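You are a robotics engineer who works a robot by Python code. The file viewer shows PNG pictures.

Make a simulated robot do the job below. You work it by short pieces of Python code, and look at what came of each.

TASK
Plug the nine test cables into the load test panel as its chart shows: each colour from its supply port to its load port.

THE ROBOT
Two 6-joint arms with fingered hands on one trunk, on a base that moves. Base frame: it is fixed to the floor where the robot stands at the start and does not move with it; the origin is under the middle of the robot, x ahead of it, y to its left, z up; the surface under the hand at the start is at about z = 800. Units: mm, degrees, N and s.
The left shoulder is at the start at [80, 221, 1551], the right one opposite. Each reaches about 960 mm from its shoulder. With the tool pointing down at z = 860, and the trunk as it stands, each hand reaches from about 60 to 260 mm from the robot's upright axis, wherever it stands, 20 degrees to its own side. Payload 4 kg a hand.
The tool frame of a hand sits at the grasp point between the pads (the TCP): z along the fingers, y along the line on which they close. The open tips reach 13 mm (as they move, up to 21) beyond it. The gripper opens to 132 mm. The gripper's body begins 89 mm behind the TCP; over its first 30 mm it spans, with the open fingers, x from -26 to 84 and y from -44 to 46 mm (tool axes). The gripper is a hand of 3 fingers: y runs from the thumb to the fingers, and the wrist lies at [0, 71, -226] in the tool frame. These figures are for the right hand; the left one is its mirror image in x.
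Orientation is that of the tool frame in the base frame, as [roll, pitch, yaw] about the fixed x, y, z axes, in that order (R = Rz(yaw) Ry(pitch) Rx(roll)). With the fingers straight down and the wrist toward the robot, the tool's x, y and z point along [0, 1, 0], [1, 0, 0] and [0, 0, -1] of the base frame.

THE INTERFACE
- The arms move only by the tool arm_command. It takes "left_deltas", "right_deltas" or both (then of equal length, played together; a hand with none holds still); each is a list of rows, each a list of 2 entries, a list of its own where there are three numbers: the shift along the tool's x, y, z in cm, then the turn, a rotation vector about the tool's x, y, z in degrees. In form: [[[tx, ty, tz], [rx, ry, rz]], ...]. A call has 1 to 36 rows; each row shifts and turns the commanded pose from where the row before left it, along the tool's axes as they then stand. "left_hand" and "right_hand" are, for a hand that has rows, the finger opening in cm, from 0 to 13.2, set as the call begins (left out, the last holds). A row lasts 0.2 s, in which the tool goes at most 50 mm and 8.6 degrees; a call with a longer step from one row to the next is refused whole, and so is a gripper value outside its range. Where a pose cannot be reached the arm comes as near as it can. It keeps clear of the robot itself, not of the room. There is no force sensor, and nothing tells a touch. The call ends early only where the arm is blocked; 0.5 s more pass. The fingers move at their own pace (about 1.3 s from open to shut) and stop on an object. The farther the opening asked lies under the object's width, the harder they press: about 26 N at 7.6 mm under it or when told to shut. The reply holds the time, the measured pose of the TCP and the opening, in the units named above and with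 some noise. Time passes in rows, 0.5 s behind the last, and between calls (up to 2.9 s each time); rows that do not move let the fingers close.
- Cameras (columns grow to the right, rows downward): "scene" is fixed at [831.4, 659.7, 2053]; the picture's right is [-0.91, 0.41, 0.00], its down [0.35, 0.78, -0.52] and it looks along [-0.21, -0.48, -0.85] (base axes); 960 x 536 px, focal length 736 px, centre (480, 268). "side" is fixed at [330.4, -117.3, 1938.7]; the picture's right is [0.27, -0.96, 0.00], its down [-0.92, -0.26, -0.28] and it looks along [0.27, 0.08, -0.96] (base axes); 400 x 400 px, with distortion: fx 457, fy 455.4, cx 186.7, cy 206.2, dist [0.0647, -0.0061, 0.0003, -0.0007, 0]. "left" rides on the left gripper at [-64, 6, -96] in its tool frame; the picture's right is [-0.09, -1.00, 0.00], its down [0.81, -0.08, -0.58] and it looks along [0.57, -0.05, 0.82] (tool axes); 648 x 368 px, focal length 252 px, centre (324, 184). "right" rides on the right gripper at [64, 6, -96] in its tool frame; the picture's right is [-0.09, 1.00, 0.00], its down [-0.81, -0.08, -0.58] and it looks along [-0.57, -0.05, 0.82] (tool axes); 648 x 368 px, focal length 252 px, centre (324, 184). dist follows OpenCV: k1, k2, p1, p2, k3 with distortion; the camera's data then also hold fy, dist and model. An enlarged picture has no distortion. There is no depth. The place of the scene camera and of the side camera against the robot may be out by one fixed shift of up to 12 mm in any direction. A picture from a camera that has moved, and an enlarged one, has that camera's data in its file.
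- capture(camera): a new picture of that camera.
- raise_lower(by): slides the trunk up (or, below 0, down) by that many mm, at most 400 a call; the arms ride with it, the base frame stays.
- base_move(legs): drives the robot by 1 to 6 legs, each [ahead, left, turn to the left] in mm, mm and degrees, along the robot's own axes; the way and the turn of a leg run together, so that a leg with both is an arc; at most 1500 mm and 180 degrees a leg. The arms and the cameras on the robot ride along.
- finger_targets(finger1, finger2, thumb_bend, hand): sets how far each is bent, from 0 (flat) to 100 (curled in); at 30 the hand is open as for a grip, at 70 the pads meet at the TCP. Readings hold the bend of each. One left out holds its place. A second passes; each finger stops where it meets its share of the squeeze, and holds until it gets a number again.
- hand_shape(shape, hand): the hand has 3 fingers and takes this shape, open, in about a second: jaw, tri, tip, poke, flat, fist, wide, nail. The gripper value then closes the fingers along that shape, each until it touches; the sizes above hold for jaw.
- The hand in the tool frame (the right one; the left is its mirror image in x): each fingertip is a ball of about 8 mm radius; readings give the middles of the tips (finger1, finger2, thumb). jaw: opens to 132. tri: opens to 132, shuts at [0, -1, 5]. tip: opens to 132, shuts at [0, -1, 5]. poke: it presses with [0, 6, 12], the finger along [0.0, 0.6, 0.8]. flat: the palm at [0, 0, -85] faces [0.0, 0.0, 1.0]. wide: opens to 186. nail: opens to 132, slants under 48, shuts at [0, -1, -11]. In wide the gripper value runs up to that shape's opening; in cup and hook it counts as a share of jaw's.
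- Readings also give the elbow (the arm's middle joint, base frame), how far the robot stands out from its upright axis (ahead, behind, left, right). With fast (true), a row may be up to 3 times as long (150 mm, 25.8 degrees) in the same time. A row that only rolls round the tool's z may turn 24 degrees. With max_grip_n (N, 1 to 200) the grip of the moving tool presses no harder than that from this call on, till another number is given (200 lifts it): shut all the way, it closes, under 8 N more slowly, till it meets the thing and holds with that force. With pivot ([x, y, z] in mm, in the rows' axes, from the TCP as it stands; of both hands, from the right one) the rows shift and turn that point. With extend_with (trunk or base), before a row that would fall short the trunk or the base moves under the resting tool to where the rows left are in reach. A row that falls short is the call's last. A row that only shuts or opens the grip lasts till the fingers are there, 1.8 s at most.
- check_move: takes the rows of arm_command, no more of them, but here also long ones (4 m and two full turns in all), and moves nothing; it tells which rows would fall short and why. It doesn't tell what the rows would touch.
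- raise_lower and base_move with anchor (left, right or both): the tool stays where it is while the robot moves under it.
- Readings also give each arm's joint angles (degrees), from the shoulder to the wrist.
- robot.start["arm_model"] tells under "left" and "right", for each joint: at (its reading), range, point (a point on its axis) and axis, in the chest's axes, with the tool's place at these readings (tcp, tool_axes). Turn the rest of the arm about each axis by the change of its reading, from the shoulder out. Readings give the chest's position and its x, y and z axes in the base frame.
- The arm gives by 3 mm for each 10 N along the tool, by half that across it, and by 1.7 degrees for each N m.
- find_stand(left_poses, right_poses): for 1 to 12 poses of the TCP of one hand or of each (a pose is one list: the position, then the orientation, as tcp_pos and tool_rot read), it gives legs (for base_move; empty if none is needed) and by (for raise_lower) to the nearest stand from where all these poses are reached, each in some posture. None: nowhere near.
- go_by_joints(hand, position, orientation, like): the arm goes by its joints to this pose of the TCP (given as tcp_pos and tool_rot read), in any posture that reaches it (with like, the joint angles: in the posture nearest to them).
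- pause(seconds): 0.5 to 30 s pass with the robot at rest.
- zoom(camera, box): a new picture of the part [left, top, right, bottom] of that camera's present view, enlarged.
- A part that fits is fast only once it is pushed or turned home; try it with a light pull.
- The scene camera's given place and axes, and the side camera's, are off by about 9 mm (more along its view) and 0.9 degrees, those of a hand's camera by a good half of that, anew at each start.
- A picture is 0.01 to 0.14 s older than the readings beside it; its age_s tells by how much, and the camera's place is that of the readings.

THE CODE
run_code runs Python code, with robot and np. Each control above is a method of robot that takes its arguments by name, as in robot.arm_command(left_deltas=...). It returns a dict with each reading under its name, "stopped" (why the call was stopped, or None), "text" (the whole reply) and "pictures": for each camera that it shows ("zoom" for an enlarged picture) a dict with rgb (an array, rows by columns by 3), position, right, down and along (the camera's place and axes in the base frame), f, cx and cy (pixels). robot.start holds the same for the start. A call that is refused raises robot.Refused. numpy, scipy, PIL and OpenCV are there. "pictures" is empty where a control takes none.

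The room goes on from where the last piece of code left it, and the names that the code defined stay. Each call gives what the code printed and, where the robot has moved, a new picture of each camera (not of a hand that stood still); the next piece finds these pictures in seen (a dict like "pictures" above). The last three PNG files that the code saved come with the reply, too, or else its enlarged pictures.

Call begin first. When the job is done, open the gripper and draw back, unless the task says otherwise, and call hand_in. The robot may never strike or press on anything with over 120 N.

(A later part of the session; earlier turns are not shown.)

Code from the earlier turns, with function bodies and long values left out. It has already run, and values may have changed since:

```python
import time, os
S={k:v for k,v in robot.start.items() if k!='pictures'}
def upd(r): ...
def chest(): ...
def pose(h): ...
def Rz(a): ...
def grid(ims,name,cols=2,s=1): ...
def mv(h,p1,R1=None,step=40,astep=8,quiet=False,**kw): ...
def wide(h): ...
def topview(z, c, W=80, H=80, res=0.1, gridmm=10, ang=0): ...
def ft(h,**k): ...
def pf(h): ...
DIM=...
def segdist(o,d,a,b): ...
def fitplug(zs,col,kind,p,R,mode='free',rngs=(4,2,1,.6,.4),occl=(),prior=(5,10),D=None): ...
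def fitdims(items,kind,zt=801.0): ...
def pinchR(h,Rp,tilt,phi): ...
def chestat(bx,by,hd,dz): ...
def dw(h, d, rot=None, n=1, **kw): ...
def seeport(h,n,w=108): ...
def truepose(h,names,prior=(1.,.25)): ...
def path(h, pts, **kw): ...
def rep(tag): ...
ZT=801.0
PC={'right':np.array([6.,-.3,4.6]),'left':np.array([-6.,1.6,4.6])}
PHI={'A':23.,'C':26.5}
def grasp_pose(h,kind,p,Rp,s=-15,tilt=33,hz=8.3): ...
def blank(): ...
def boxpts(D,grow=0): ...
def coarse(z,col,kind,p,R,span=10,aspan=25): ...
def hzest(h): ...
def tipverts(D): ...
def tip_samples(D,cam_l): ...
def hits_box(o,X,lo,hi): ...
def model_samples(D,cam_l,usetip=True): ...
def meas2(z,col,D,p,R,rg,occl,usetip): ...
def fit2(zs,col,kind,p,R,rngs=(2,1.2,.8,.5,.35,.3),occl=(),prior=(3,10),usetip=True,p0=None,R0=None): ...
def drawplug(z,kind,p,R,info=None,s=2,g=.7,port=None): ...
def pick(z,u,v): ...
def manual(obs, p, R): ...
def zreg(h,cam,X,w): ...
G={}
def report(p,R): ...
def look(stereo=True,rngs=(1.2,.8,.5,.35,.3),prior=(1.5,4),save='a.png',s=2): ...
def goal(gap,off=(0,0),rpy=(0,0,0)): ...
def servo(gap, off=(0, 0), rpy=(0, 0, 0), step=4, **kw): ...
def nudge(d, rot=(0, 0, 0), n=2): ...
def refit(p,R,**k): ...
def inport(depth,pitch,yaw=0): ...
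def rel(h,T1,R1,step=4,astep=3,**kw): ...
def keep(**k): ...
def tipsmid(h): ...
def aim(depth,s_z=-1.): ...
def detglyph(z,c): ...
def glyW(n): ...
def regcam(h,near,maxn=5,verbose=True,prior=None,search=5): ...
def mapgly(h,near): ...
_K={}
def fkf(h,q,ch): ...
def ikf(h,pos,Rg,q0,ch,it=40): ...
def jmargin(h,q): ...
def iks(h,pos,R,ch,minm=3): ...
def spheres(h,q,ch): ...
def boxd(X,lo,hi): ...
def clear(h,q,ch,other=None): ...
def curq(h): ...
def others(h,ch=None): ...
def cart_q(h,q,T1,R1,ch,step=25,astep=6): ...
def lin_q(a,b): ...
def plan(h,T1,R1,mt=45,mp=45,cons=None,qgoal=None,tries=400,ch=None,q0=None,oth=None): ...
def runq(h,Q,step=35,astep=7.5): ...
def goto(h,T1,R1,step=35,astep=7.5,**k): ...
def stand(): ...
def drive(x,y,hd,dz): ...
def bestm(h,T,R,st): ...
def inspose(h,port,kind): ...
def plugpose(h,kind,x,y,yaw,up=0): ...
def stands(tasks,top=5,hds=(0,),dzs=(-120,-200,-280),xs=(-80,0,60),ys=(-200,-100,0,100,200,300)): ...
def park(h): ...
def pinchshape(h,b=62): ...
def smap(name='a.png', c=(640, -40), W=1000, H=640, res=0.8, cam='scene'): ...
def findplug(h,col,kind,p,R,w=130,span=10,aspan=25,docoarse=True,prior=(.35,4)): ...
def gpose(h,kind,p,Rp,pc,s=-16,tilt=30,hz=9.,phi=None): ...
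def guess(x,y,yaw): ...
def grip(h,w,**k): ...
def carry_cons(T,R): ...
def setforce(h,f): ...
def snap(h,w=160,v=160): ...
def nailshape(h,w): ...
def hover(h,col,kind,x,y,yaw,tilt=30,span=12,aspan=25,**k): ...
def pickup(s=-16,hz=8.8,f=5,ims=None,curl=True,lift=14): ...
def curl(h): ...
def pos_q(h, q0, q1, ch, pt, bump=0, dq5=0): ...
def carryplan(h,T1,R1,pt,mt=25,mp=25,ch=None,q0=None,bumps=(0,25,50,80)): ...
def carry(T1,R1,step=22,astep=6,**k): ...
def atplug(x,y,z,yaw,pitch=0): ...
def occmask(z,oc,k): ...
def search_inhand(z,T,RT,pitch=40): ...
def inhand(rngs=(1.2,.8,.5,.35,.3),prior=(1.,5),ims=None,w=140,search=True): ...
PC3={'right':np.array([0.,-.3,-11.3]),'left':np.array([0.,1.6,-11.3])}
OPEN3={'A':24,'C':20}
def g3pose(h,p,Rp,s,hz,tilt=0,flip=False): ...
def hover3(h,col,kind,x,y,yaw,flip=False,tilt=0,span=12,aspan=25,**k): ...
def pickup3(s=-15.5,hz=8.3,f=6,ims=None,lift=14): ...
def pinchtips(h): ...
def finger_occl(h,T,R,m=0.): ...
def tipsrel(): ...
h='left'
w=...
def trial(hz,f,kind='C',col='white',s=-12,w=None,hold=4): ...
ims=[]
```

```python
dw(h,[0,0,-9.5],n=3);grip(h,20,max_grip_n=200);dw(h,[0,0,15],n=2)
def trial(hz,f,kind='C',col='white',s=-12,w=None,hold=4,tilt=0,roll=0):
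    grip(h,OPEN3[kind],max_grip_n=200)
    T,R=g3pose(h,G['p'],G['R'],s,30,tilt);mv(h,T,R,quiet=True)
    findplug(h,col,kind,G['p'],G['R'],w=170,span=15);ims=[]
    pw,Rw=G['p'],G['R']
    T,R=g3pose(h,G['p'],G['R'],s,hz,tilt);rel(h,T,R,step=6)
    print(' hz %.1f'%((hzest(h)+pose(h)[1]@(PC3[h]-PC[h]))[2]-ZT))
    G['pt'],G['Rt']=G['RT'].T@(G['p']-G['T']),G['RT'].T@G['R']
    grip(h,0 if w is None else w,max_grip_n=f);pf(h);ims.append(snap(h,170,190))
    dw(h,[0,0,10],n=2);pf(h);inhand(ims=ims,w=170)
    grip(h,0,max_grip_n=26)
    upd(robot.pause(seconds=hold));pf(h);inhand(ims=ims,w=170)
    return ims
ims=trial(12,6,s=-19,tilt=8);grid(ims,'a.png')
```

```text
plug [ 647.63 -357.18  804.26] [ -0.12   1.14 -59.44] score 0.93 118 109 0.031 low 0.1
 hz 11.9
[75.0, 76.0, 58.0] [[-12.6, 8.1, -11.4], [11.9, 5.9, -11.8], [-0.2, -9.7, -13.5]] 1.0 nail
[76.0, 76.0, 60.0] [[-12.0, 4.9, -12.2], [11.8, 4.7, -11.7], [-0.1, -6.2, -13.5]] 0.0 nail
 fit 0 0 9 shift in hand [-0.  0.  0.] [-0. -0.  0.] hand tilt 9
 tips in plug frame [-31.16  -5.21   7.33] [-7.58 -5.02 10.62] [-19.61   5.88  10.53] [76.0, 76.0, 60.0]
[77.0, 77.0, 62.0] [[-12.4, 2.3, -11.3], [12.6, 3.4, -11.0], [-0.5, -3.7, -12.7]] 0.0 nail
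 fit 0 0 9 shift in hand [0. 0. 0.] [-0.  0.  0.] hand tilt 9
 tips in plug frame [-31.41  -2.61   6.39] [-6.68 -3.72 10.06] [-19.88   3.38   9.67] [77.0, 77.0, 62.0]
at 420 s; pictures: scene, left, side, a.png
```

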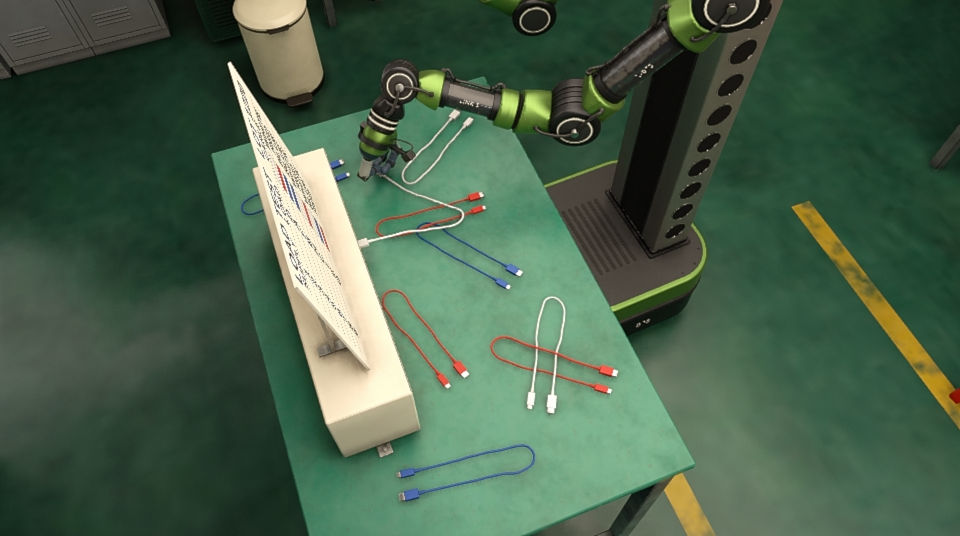

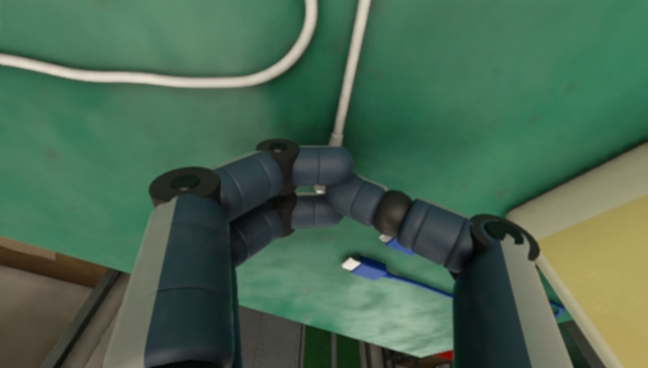

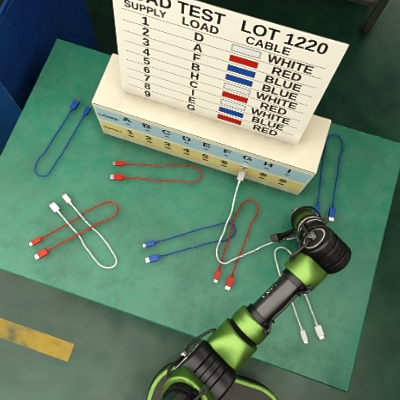

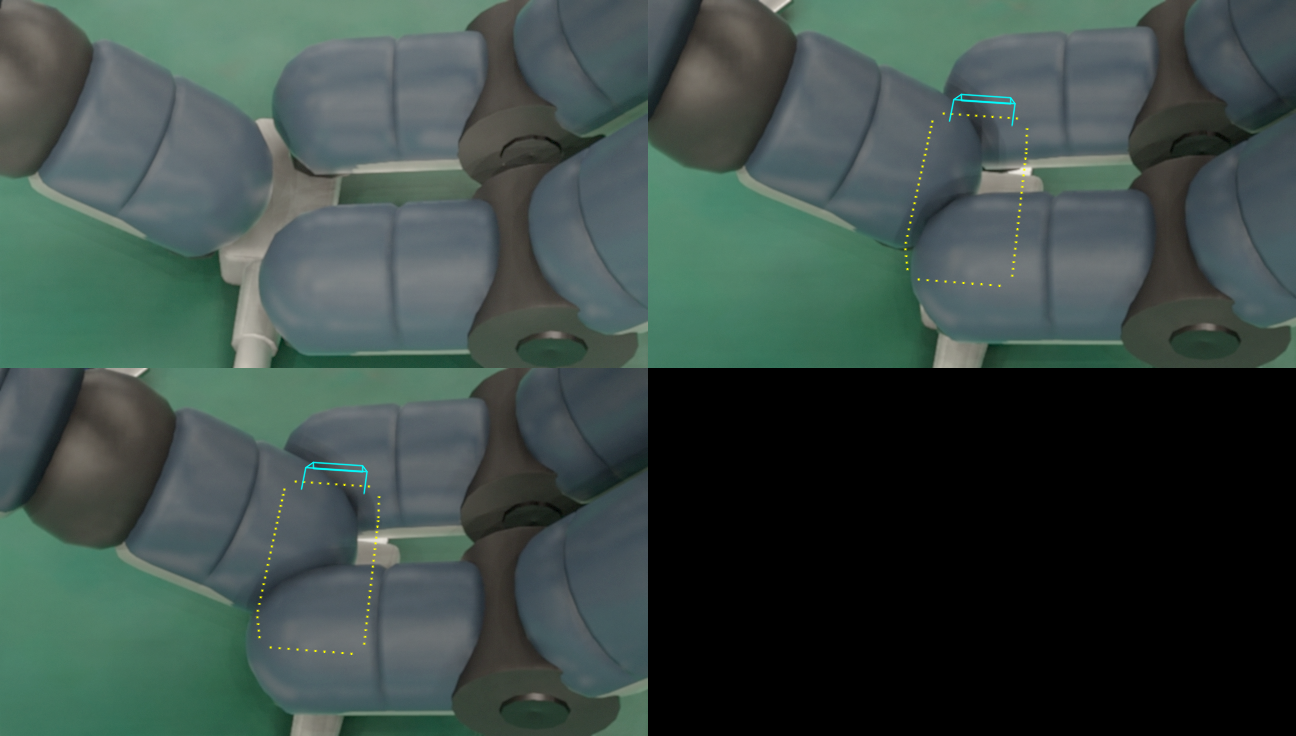

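```python
dw(h,[0,0,10],n=2)
G['p'],G['R']=np.array([647.6,-357.2,804.2]),Rz(-59.4)
ims=trial(10,6,s=-19,tilt=7);grid(ims,'a.png')
```

```text
plug [ 644.5  -359.25  804.53] [ -1.23   1.25 -63.41] score 0.93 117 108 0.041 low 0.2
 hz 9.7
[74.0, 73.0, 56.0] [[-11.6, 9.2, -11.0], [11.7, 10.4, -10.6], [-0.3, -11.7, -12.8]] 5.1 nail
[75.0, 73.0, 57.0] [[-11.5, 7.1, -12.0], [12.2, 11.0, -10.4], [0.5, -9.0, -12.8]] 3.1 nail
 fit 48 38 0.029 shift in hand [-0.63  2.02  0.07] [-0.28 -1.56  4.77] hand tilt 7
 tips in plug frame [-30.53  -7.03   5.65] [ -7.22 -12.93   6.72] [-17.4    7.97   8.25] [75.0, 73.0, 57.0]
[79.0, 72.0, 60.0] [[-11.2, -0.3, -14.9], [11.6, 12.2, -8.3], [-0.9, -7.2, -12.3]] 0.2 nail
 fit 22 11 0.055 shift in hand [0.63 0.48 0.73] [ 0.94  1.01 -0.68] hand tilt 8
 tips in plug frame [-30.72  -0.44   7.49] [ -8.19 -14.56   3.91] [-19.69   5.69   6.38] [79.0, 72.0, 60.0]
at 433 s; pictures: scene, left, side, a.png
```

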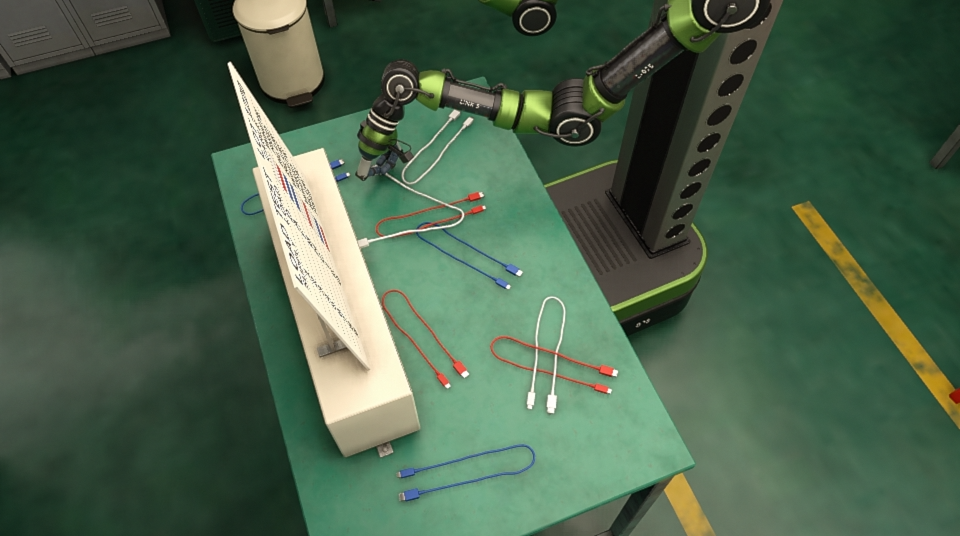

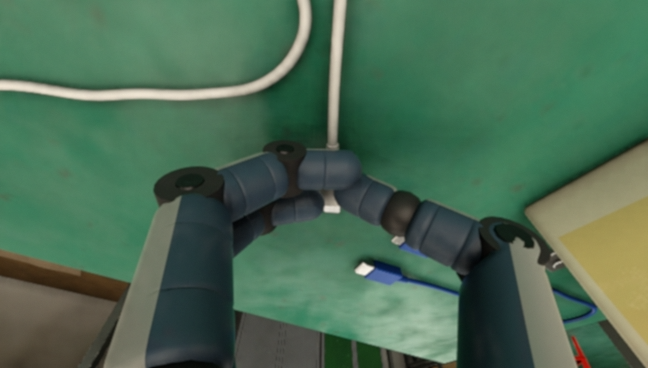

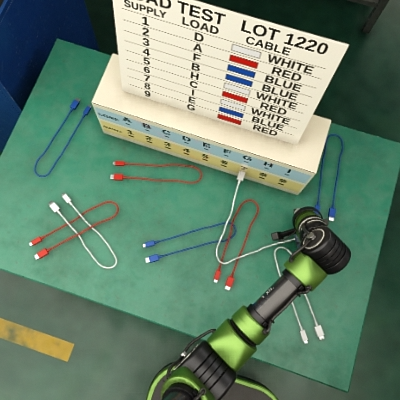

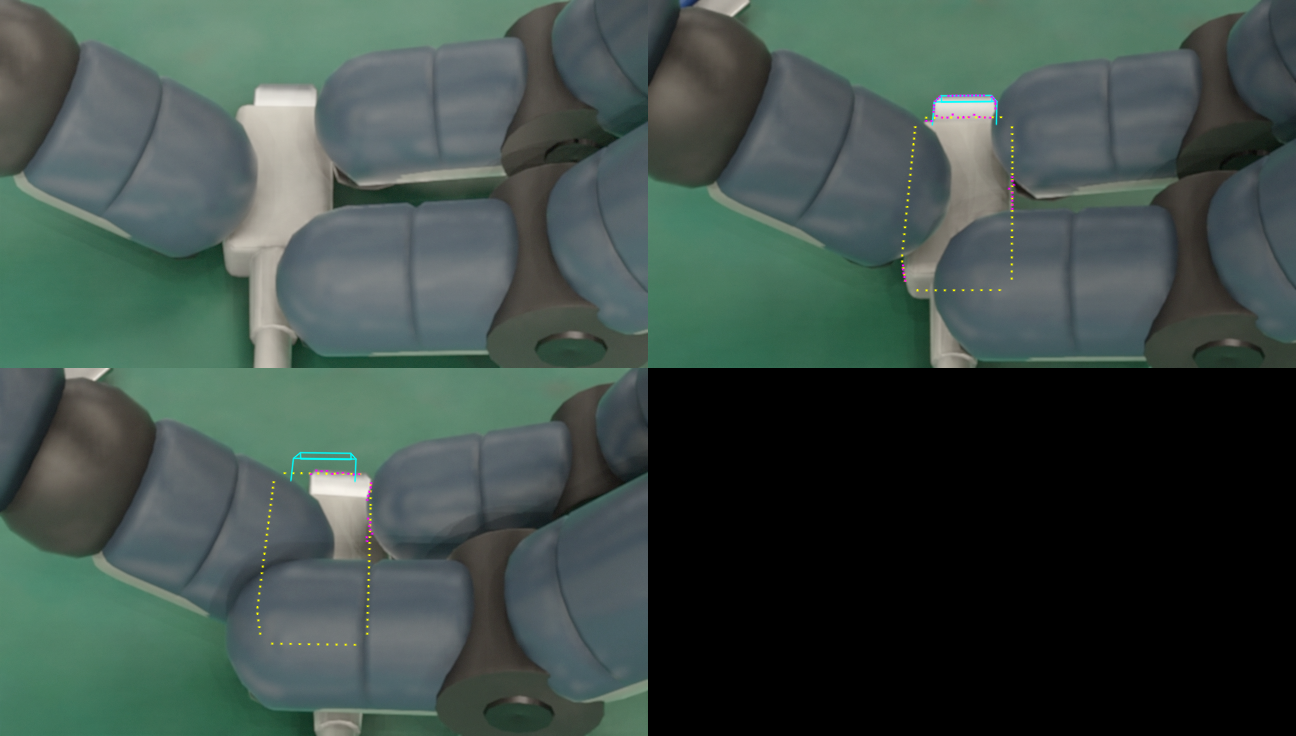

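```python
def pinchtips(h):
    o=np.array([0,1.9 if h=='left' else 0,0]);t=np.array(S[h+'_fingertips'])
    if G.get('grip')=='front': return t[1]+o,t[2]+o
    return ((t[0]+t[1])/2 if S[h+'_shape']=='nail' else t[0])+o,t[2]+o
def finger_occl(h,T,R,m=0.):
    f,f2,th=np.array(S[h+'_fingertips'])+[0,1.9 if h=='left' else 0,0];out=[]
    for t in(f,f2):
        if t[2]>-22: out.append((T+R@t,T+R@(t+([0,28,-10] if t[2]<-5 else [0,20,-24])),8.3+m))
    return out+[(T+R@th,T+R@(th+([0,-22,-22] if th[2]<-5 else [0,-19,-26])),8.8+m)]
G['grip']='front'
dw(h,[0,0,25],n=3);ims=[snap(h,170,190)]
ft(h,finger1=55);pf(h);ims.append(snap(h,170,190))
upd(robot.pause(seconds=3));pf(h);inhand(ims=ims,w=150,rngs=(2,1.2,.8,.5,.35,.3),prior=(2,10))
grid(ims,'a.png')
```

```text
[56.0, 81.0, 63.0] [[-12.2, 32.3, 5.3], [12.4, -1.4, -17.5], [0.5, -1.9, -12.7]] 25.0 fingers
[55.0, 81.0, 63.0] [[-12.1, 32.8, 6.3], [12.4, -1.4, -17.5], [0.5, -1.9, -12.7]] 26.3 fingers
 fit 0 0 9 shift in hand [0. 0. 0.] [ 0. -0. -0.] hand tilt 8
 tips in plug frame [-31.1  -33.38 -13.97] [-7.67 -1.05 13.27] [-18.74   0.31   6.91] [55.0, 81.0, 63.0]
at 439 s; pictures: scene, left, side, a.png
```

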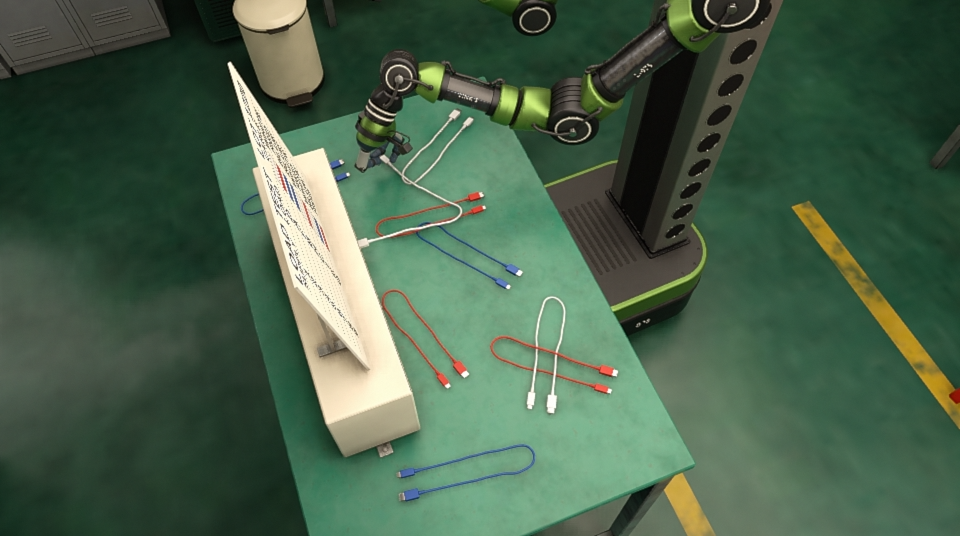

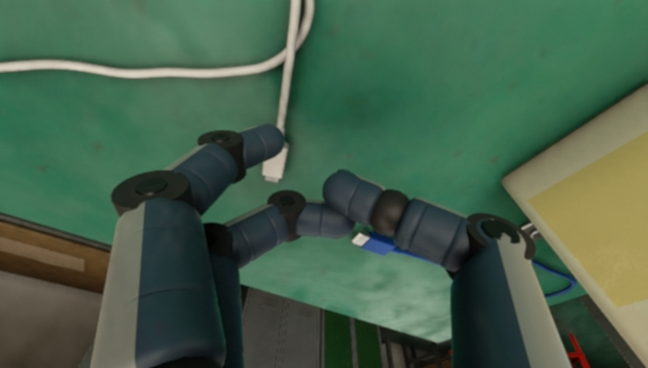

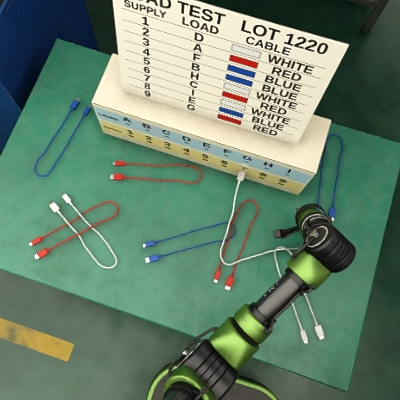

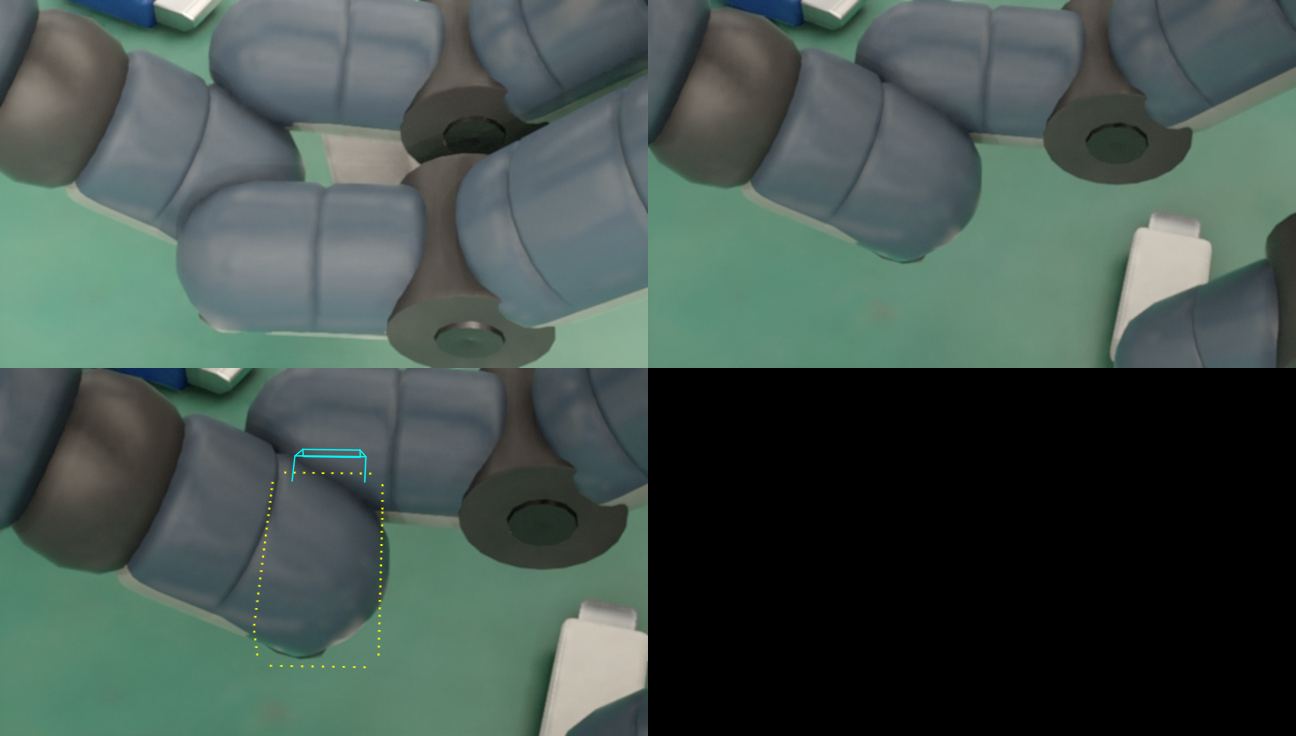

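```python
src12=r'''
def rod(a,th):
    K=np.array([[0,-a[2],a[1]],[a[2],0,-a[0]],[-a[1],a[0],0]]);return np.eye(3)+np.sin(th)*K+(1-np.cos(th))*K@K
def sang(a,u,v):
    u=u-a*(a@u);v=v-a*(a@v);return np.arctan2(a@np.cross(u,v),u@v)
def aik(h,pos,Rg,ch):
    ax,Ks,pt,at,tcp,TA,rg=_K[h];p=ch[1].T@(pos-ch[0]);Rr=ch[1].T@Rg@TA.T;W0=pt[5];W=p+Rr@(W0-tcp)
    t0=sang(ax[0],W0-pt[0],W-pt[0]);R0=rod(ax[0],t0);W1=pt[0]+R0.T@(W-pt[0])
    u=W0-pt[3];v=pt[1]-pt[3];a,b,d=np.linalg.norm(u),np.linalg.norm(v),np.linalg.norm(W1-pt[1]);c=(a*a+b*b-d*d)/(2*a*b)
    if abs(c)>1: return []
    s0=sang(ax[3],u,v);t3=s0-np.sign(s0)*np.arccos(c);R3=rod(ax[3],t3)
    t1=sang(ax[1],pt[3]+R3@u-pt[1],W1-pt[1]);M=(R0@rod(ax[1],t1)@R3).T@Rr
    w1,w2,x=ax[4],ax[5],ax[6];y=M@x;k=w1@w2
    al=(k*(w2@x)-w1@y)/(k*k-1);be=(k*(w1@y)-w2@x)/(k*k-1);cr=np.cross(w1,w2);g2=(1-al*al-be*be-2*al*be*k)/(cr@cr)
    if g2<0: return []
    out=[]
    for sg in(1,-1):
        zz=al*w1+be*w2+sg*np.sqrt(g2)*cr;t5=sang(w2,x,zz);t4=sang(w1,zz,y);N=(rod(w1,t4)@rod(w2,t5)).T@M;t6=sang(x,w2,N@w2)
        q=at+np.degrees([t0,t1,0,t3,t4,t5,t6]);q=(q+180)%360-180
        if q[5]<0: out.append(q)
    return out
def iks(h,pos,R,ch,minm=3):
    return [q for q in aik(h,np.array(pos,float),R,ch) if jmargin(h,q)>minm]
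def bestm(h,T,R,st,col=True):
    ch=chestat(*st);s=iks(h,T,R,ch,0)
    if col: s=[q for q in s if min(clear(h,q,ch)[1:3])>3]
    return max([jmargin(h,q) for q in s],default=-1)
def stands(tasks,top=3,hds=(0,),dzs=(-60,-120,-180,-240,-300,-360),xs=(-240,-160,-80,0,60),ys=range(-450,451,50),good=12):
    out=[];s0=stand()
    for hd in hds:
        for dz in dzs:
            for x in xs:
                for y in ys:
                    if (x>0 and abs(y+10)>140) or (hd!=0 and x>-60 and abs(y+10)>100): continue
                    m=99
                    for h,T,R in tasks:
                        m=min(m,bestm(h,T,R,(x,y,hd,dz),False))
                        if m<4:break
                    if m>=4: out.append((min(m,good)-(abs(x-s0[0])+abs(y-s0[1])+abs(dz-s0[3]))/100-abs(hd-s0[2])/10,(x,y,hd,dz),round(m)))
    m=min(bestm(h,T,R,tuple(s0),False) for h,T,R in tasks)
    if m>=4: out.append((min(m,good)+3,tuple(np.round(s0)),round(m)))
    res=[]
    for o in sorted(out,key=lambda o:-o[0]):
        if all(bestm(h,T,R,o[1])>0 for h,T,R in tasks): res.append(o[1:])
        if len(res)>=top:break
    return res
'''
open('aik.py','w').write(src12);exec(src12)
print(aik('left',*pose('left'),chest()),S['left_joint angles'])
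grip('left',30,max_grip_n=200);dw('left',[0,0,40],n=2)
t0=time.time()
def edgeposes(h,y,kind='A',yaw=177):
    p=np.array([300.,y,805]);Rp=Rz(yaw);R=pinchR(h,Rp,33,PHI[kind])
    return (h,*g3pose(h,p,Rp,-12,11)),(h,*g3pose(h,p,Rp,-12,11,flip=True)),(h,p+Rp@[-15,0,0]-R@PC[h],R)
for h in('right',):
  for dz in(-60,-150,-240,-330):
    for bx in(-160,-80,0,60):
        row=[]
        for k in range(4):
            ok=[dy for dy in range(-400,501,50) if bestm(*((edgeposes(h,-221+dy)[k]) if k<3 else (h,inspose(h,'5','A')[0]+[0,59-221+dy,0],inspose(h,'5','A')[1])),(bx,0,0,dz),False)>5]
            row.append('%s..%s(%d)'%(ok[0],ok[-1],len(ok)) if ok else '-')
        print(dz,bx,*['%-16s'%r for r in row])
print(time.time()-t0)
```

```text
[array([ -29.06,   29.52,    0.  ,   78.61,  -29.13,  -79.6 , -123.89])] [-29.3, 28.7, 0.0, 80.4, -29.3, -80.4, -124.1]
-60 -160 -300..400(15)    -400..250(14)    -100..250(8)     -               
-60 -80 -350..500(18)    -400..350(16)    -250..400(14)    -               
-60 0 -400..500(16)    -400..400(12)    -300..450(16)    -100..-50(2)    
-60 60 -400..500(14)    -400..100(11)    -350..500(14)    -300..150(10)   
-150 -160 -350..500(14)    -400..50(10)     -250..400(14)    -               
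-150 -80 -50..500(12)     -400..0(9)       0..500(11)       -               
-150 0 -50..500(12)     -400..0(9)       50..350(7)       -300..150(10)   
-150 60 0..500(11)       -400..0(9)       50..300(6)       -400..300(15)   
-240 -160 50..500(10)      -400..-50(8)     100..450(8)      -               
-240 -80 50..500(10)      -400..-100(7)    150..350(5)      -200..100(7)    
-240 0 50..500(10)      -400..-50(8)     150..250(3)      -400..250(14)   
-240 60 50..500(10)      -400..-50(8)     150..200(2)      -400..350(16)   
-330 -160 150..500(8)      -400..-200(5)    250..300(2)      -               
-330 -80 150..500(8)      -400..-200(5)    -                -300..150(10)   
-330 0 150..500(8)      -400..-150(6)    -                -400..300(12)   
-330 60 250..500(6)      -400..-250(4)    -                -400..-50(8)    
2.144582986831665
at 441 s; pictures: scene, left, side
```

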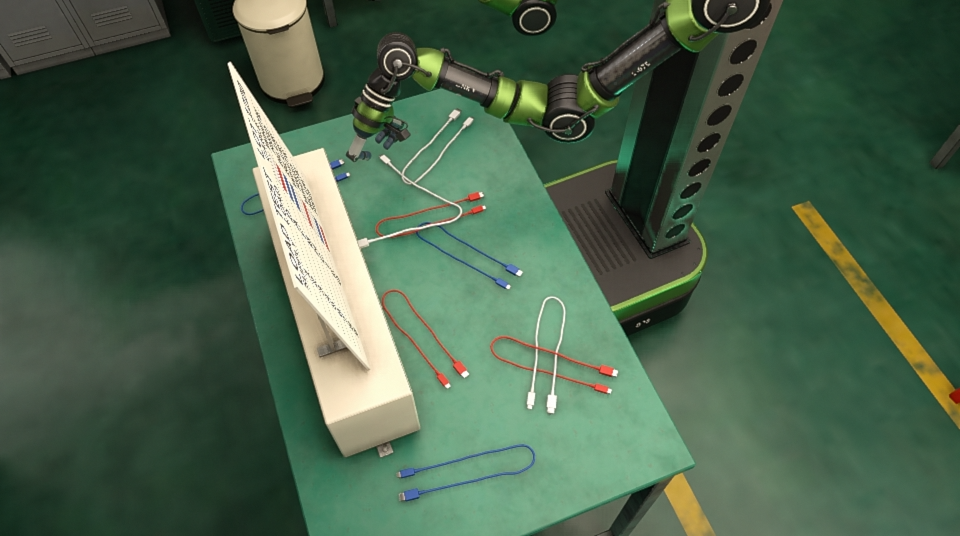

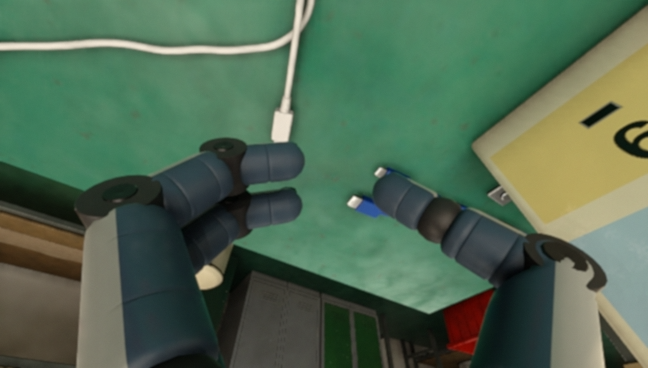

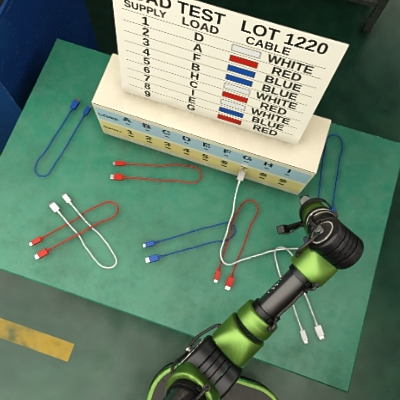

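```python
import os, inspect
print(os.getcwd(), sorted(os.listdir('.')))
G['grip']=None
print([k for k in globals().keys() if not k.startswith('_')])
print(S.keys())
```

```text
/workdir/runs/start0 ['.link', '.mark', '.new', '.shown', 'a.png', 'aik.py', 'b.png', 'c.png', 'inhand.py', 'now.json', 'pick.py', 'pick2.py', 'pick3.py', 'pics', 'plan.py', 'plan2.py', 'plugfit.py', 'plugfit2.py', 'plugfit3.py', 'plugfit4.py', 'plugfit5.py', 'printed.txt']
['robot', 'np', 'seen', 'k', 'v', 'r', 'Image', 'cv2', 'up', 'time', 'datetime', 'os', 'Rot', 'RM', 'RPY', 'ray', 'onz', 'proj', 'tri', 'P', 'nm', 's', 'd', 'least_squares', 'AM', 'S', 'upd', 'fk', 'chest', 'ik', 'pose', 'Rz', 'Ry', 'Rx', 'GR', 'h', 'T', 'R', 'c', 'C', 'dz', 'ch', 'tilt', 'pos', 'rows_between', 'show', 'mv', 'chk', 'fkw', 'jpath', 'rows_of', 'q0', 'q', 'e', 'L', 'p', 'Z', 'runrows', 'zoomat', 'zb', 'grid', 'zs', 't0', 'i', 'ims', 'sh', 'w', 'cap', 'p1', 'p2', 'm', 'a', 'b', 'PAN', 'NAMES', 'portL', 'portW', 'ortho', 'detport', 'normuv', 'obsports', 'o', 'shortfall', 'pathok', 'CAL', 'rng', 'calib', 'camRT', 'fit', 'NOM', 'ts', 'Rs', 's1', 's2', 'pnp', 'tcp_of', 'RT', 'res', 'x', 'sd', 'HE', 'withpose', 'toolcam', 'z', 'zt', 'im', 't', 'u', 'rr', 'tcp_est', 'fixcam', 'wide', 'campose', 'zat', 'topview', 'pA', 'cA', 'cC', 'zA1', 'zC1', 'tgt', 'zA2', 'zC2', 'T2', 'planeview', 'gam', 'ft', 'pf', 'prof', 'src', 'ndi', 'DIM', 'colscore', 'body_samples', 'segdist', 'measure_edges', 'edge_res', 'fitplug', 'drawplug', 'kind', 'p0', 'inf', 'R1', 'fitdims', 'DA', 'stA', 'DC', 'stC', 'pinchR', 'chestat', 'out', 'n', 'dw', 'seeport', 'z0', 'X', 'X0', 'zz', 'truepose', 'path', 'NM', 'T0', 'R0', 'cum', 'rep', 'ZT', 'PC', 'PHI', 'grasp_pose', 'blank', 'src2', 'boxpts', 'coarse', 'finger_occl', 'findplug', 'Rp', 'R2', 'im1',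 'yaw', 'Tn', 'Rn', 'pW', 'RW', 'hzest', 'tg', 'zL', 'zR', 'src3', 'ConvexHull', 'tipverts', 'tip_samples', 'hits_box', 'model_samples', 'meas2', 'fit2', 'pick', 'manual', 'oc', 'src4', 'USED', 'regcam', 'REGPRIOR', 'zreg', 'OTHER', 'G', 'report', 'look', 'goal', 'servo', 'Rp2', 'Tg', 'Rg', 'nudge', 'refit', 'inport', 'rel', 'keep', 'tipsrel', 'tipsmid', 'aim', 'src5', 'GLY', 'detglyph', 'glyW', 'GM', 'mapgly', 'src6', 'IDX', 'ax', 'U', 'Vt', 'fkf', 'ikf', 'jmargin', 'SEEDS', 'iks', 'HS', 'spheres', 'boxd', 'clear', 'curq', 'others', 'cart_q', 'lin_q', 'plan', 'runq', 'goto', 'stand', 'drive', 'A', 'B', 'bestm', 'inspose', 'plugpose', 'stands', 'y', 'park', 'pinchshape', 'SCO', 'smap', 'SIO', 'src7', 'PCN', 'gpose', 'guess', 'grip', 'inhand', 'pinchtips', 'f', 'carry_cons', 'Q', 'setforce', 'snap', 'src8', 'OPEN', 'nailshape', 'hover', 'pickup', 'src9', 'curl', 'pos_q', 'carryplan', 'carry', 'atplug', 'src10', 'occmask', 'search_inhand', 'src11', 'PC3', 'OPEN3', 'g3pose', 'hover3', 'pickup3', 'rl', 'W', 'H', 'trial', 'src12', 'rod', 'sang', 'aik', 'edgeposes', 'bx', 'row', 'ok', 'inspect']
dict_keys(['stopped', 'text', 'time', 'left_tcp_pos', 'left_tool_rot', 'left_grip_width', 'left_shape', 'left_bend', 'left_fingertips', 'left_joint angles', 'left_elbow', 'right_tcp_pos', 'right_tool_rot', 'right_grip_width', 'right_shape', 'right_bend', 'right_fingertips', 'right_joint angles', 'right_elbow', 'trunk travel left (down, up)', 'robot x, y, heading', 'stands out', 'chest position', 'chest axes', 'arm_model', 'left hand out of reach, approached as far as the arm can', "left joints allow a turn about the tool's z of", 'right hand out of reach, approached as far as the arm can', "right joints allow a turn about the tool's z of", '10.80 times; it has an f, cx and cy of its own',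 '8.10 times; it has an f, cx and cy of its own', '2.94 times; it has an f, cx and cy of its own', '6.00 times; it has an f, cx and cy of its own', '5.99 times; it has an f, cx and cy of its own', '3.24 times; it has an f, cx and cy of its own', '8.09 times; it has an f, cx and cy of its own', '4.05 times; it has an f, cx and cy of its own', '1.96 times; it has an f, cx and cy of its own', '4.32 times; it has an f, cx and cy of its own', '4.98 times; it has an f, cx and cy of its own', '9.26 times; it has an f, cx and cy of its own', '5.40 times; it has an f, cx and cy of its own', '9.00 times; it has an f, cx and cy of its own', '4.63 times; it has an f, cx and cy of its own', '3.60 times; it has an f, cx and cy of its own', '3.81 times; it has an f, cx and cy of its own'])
at 441 s; pictures: none, as the robot has not moved
```

```python
smap()
print(S['text'][:1500])
```

```text
time: 441.0
left_tcp_pos: [638.0, -342.6, 873.7]
left_tool_rot: [-179.9, -6.9, -63.4]
left_grip_width: 29.5
left_shape: nail
left_bend: [66.0, 66.0, 48.0]
left_fingertips: [[-12.4, 23.3, -10.7], [12.3, 23.2, -11.4], [0.1, -23.8, -12.4]]
left_joint angles: [-29.2, 30.5, 0.0, 84.5, -28.9, -85.4, -127.0]
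left_elbow: [274.6, -190.4, 990.6]
right_tcp_pos: [539.6, -681.7, 990.1]
right_tool_rot: [179.9, 34.7, -170.1]
right_grip_width: 29.5
right_shape: nail
right_bend: [66.0, 66.0, 48.0]
right_fingertips: [[12.0, 22.5, -10.9], [-11.9, 22.6, -11.0], [0.6, -23.5, -12.6]]
right_joint angles: [19.4, 9.1, 0.0, 133.4, -20.3, -94.3, -117.0]
right_elbow: [173.9, -555.5, 928.3]
left joints allow a turn about the tool's z of: [40.0, -50.0]
trunk travel left (down, up): [-544.0, 296.0]
robot x, y, heading: [-0.2, -299.5, 0.0]
stands out: [710.0, 290.0, 317.0, 464.0]
chest position: [3.0, -302.5, 1293.5]
chest axes: [[1.0, 0.0001, -0.0026], [-0.0001, 1.0, 0.001], [0.0026, -0.001, 1.0]]
at 441 s; pictures: a.png
```

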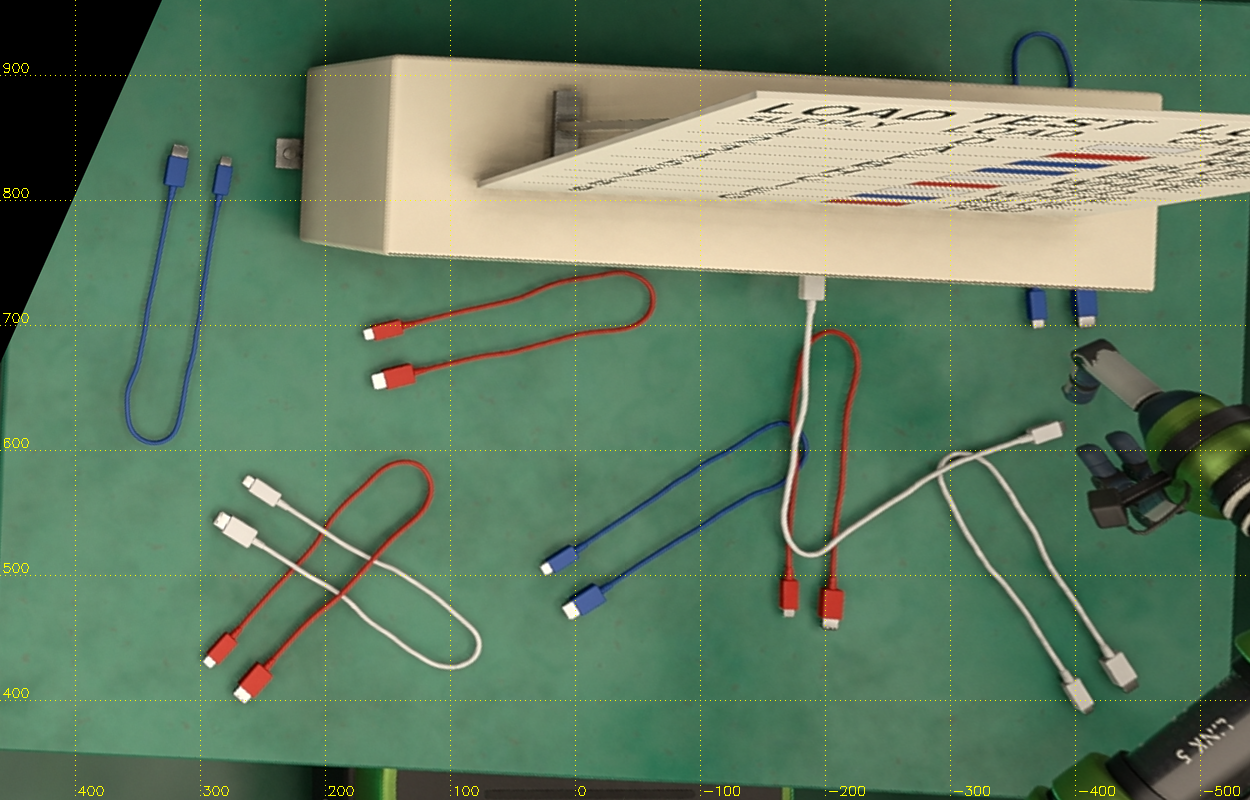

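```python
drive(0,-300,0,-150)
h='left'
print(stands([(h,*g3pose(h,*guess(615,-377,-75),-12,12)),(h,*g3pose(h,*guess(312,-110,175),-12,12))]))
ims=[hover3(h,'white','C',615,-377,-73)]
grid(ims,'a.png',1)
```

```text
stand [  -0.2 -299.5    0.  -153.2]
[((np.float64(-0.0), np.float64(-300.0), np.float64(0.0), np.float64(-153.0)), 12), ((0, -300, 0, -120), 16), ((0, -250, 0, -180), 16)]
 plug [ 617.71 -384.25  804.25] [  1.1    4.98 -72.88] score 0.90 119 111 0.037 low -0.1
at 446 s; pictures: scene, left, side, a.png
```

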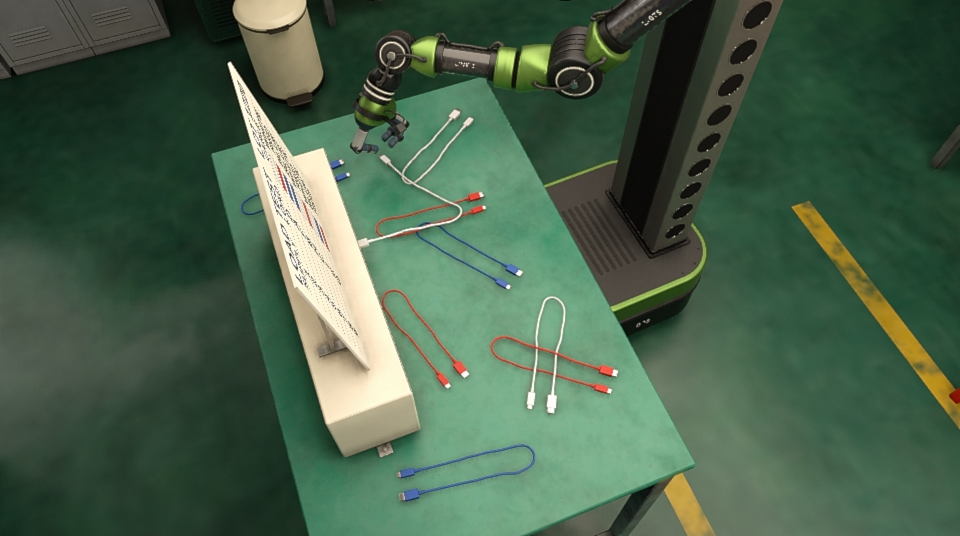

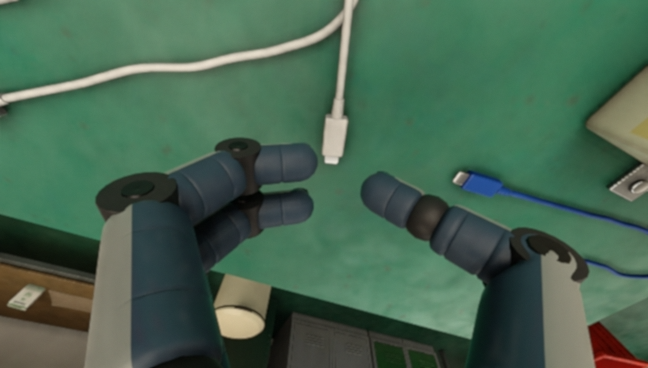

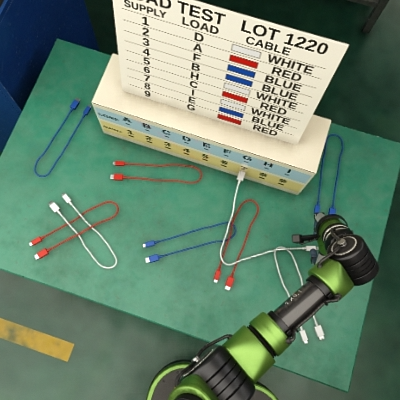

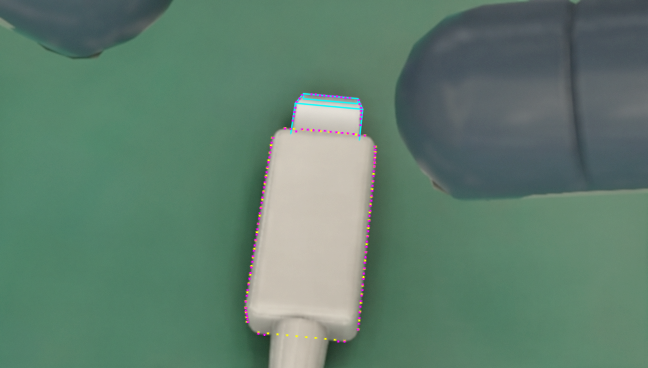

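```python
ims=pickup3(s=-12,hz=12,f=5)
setforce(h,15);pf(h)
inhand(ims=ims,w=160)
grid(ims,'a.png',2)
```

```text
plug [ 617.95 -384.64  804.3 ] [ -0.84   2.72 -73.05] score 0.00 110 96 0.039 low 0.0
 hz 11.2
[73.0, 73.0, 57.0] [[-12.2, 9.8, -10.7], [11.4, 10.6, -11.1], [-0.3, -9.8, -12.6]] 5.0 nail
[74.0, 74.0, 57.0] [[-12.2, 9.8, -10.7], [11.4, 10.6, -11.1], [-0.5, -11.5, -12.8]] 3.1 nail
 fit 28 18 0.063 shift in hand [ 0.28 -0.78  6.03] [  9.68 -19.33  -8.58] hand tilt -16
 tips in plug frame [-20.95 -11.75  11.62] [ 1.64 -9.5   5.11] [-12.9   10.9    7.46] [74.0, 74.0, 57.0]
[74.0, 74.0, 57.0] [[-12.2, 9.8, -10.7], [11.4, 10.6, -11.1], [-0.6, -9.3, -12.2]] 3.3 nail
 fit 24 19 0.056 shift in hand [ 0.11  0.05 -0.08] [1.53 1.18 0.42] hand tilt -15
 tips in plug frame [-21.39 -11.33  11.56] [ 1.35 -9.41  5.47] [-12.98   8.87   6.78] [74.0, 74.0, 57.0]
at 453 s; pictures: scene, left, side, a.png
```

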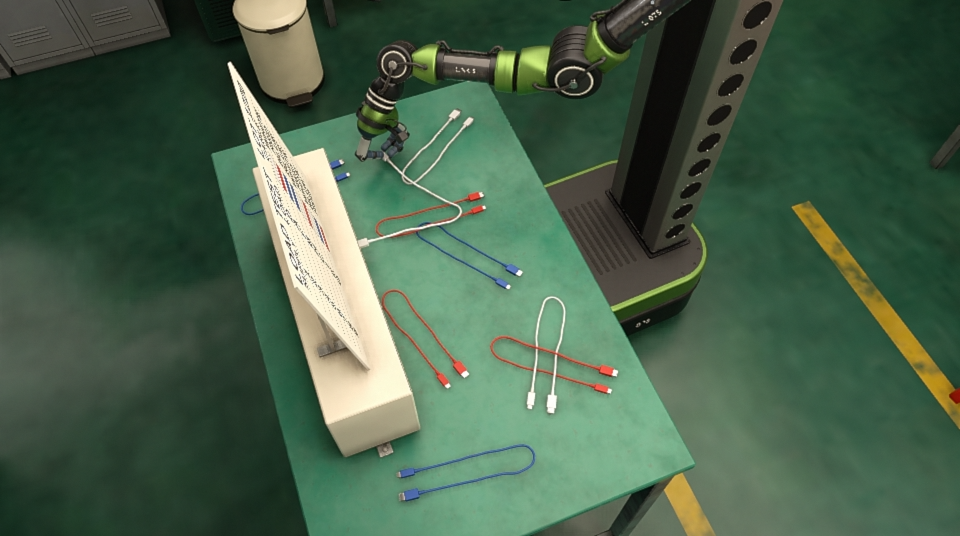

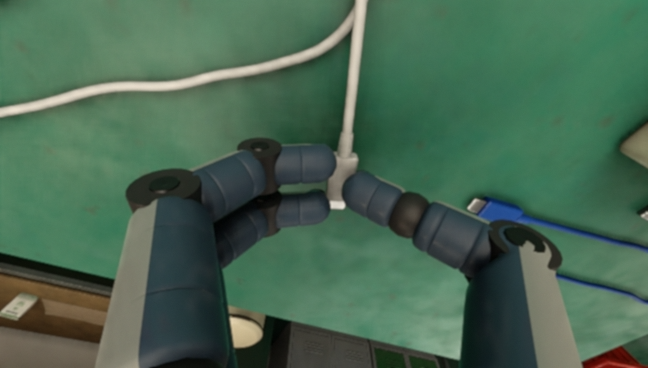

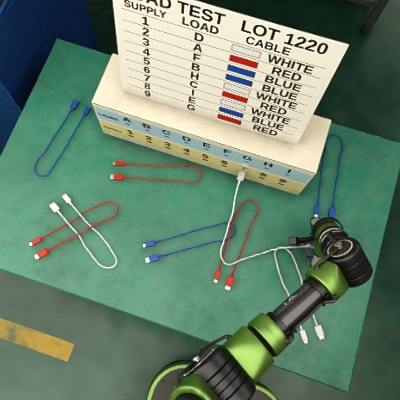

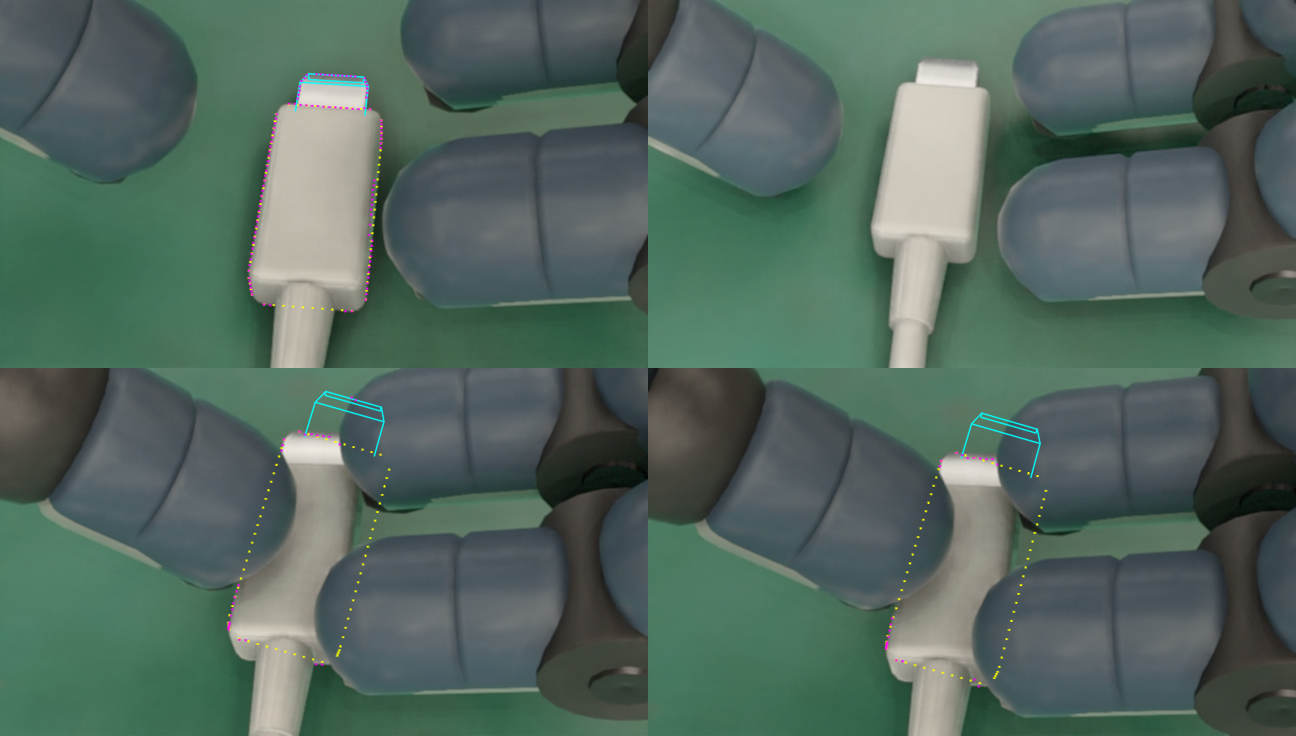

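```python
def nominal3(s,hz):
    h=G['h'];T,R=g3pose(h,np.array([0,0,ZT+DIM[G['kind']]['H']/2]),np.eye(3),s,hz,0,G['flip'])
    G['pt'],G['Rt']=R.T@(np.array([0,0,ZT+DIM[G['kind']]['H']/2])-T),R.T
nominal3(-12,11.2)
carry(*atplug(500,-320,840,-115));pf(h)
carry(*atplug(350,-150,835,-180));pf(h)
w=wide(h)
grid([topview(w,[340,-150,ZT],W=200,H=200,res=.3),snap(h,180,175)],'a.png',2)
```

```text
no IK
Traceback (most recent call last):
  File "code84", line 5, in <module>
    carry(*atplug(500,-320,840,-115));pf(h)
    ~~~~~^^^^^^^^^^^^^^^^^^^^^^^^^^^^
RuntimeError: no plan
at 453 s; pictures: none, as the robot has not moved
```

```python
print(curq(h),_K[h][6].T)
ch=chest()
for xy in((600,-370),(500,-320),(420,-240),(350,-150),(312,-110)):
    print(xy,[(yw,[ (round(q[6]),round(jmargin(h,q))) for q in aik(h,*atplug(*xy,835,yw),ch)]) for yw in(-75,-100,-125,-150,-180)])
```

```text
[ -33.9   29.8    0.    58.7  -33.5  -65.  -121.2] [[-107.  -66.    0.    2. -164. -115. -172.]
 [ 107.  124.    0.  147.  164.  115.  172.]]
(600, -370) [(-75, [(-126, 43)]), (-100, [(-156, 16)]), (-125, [(170, 2)]), (-150, [(138, 34)]), (-180, [(106, 31)])]
(500, -320) [(-75, [(-129, 40)]), (-100, [(-157, 15)]), (-125, [(171, 1)]), (-150, [(141, 31)]), (-180, [(112, 31)])]
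(420, -240) [(-75, [(-133, 35)]), (-100, [(-162, 10)]), (-125, [(164, 8)]), (-150, [(135, 37)]), (-180, [(109, 25)])]
(350, -150) [(-75, [(-141, 23)]), (-100, [(-177, -5)]), (-125, [(147, 24)]), (-150, [(120, 26)]), (-180, [(97, 16)])]
(312, -110) [(-75, [(-148, 18)]), (-100, [(170, 2)]), (-125, [(134, 20)]), (-150, [(111, 23)]), (-180, [(89, 11)])]
at 453 s; pictures: none, as the robot has not moved
```

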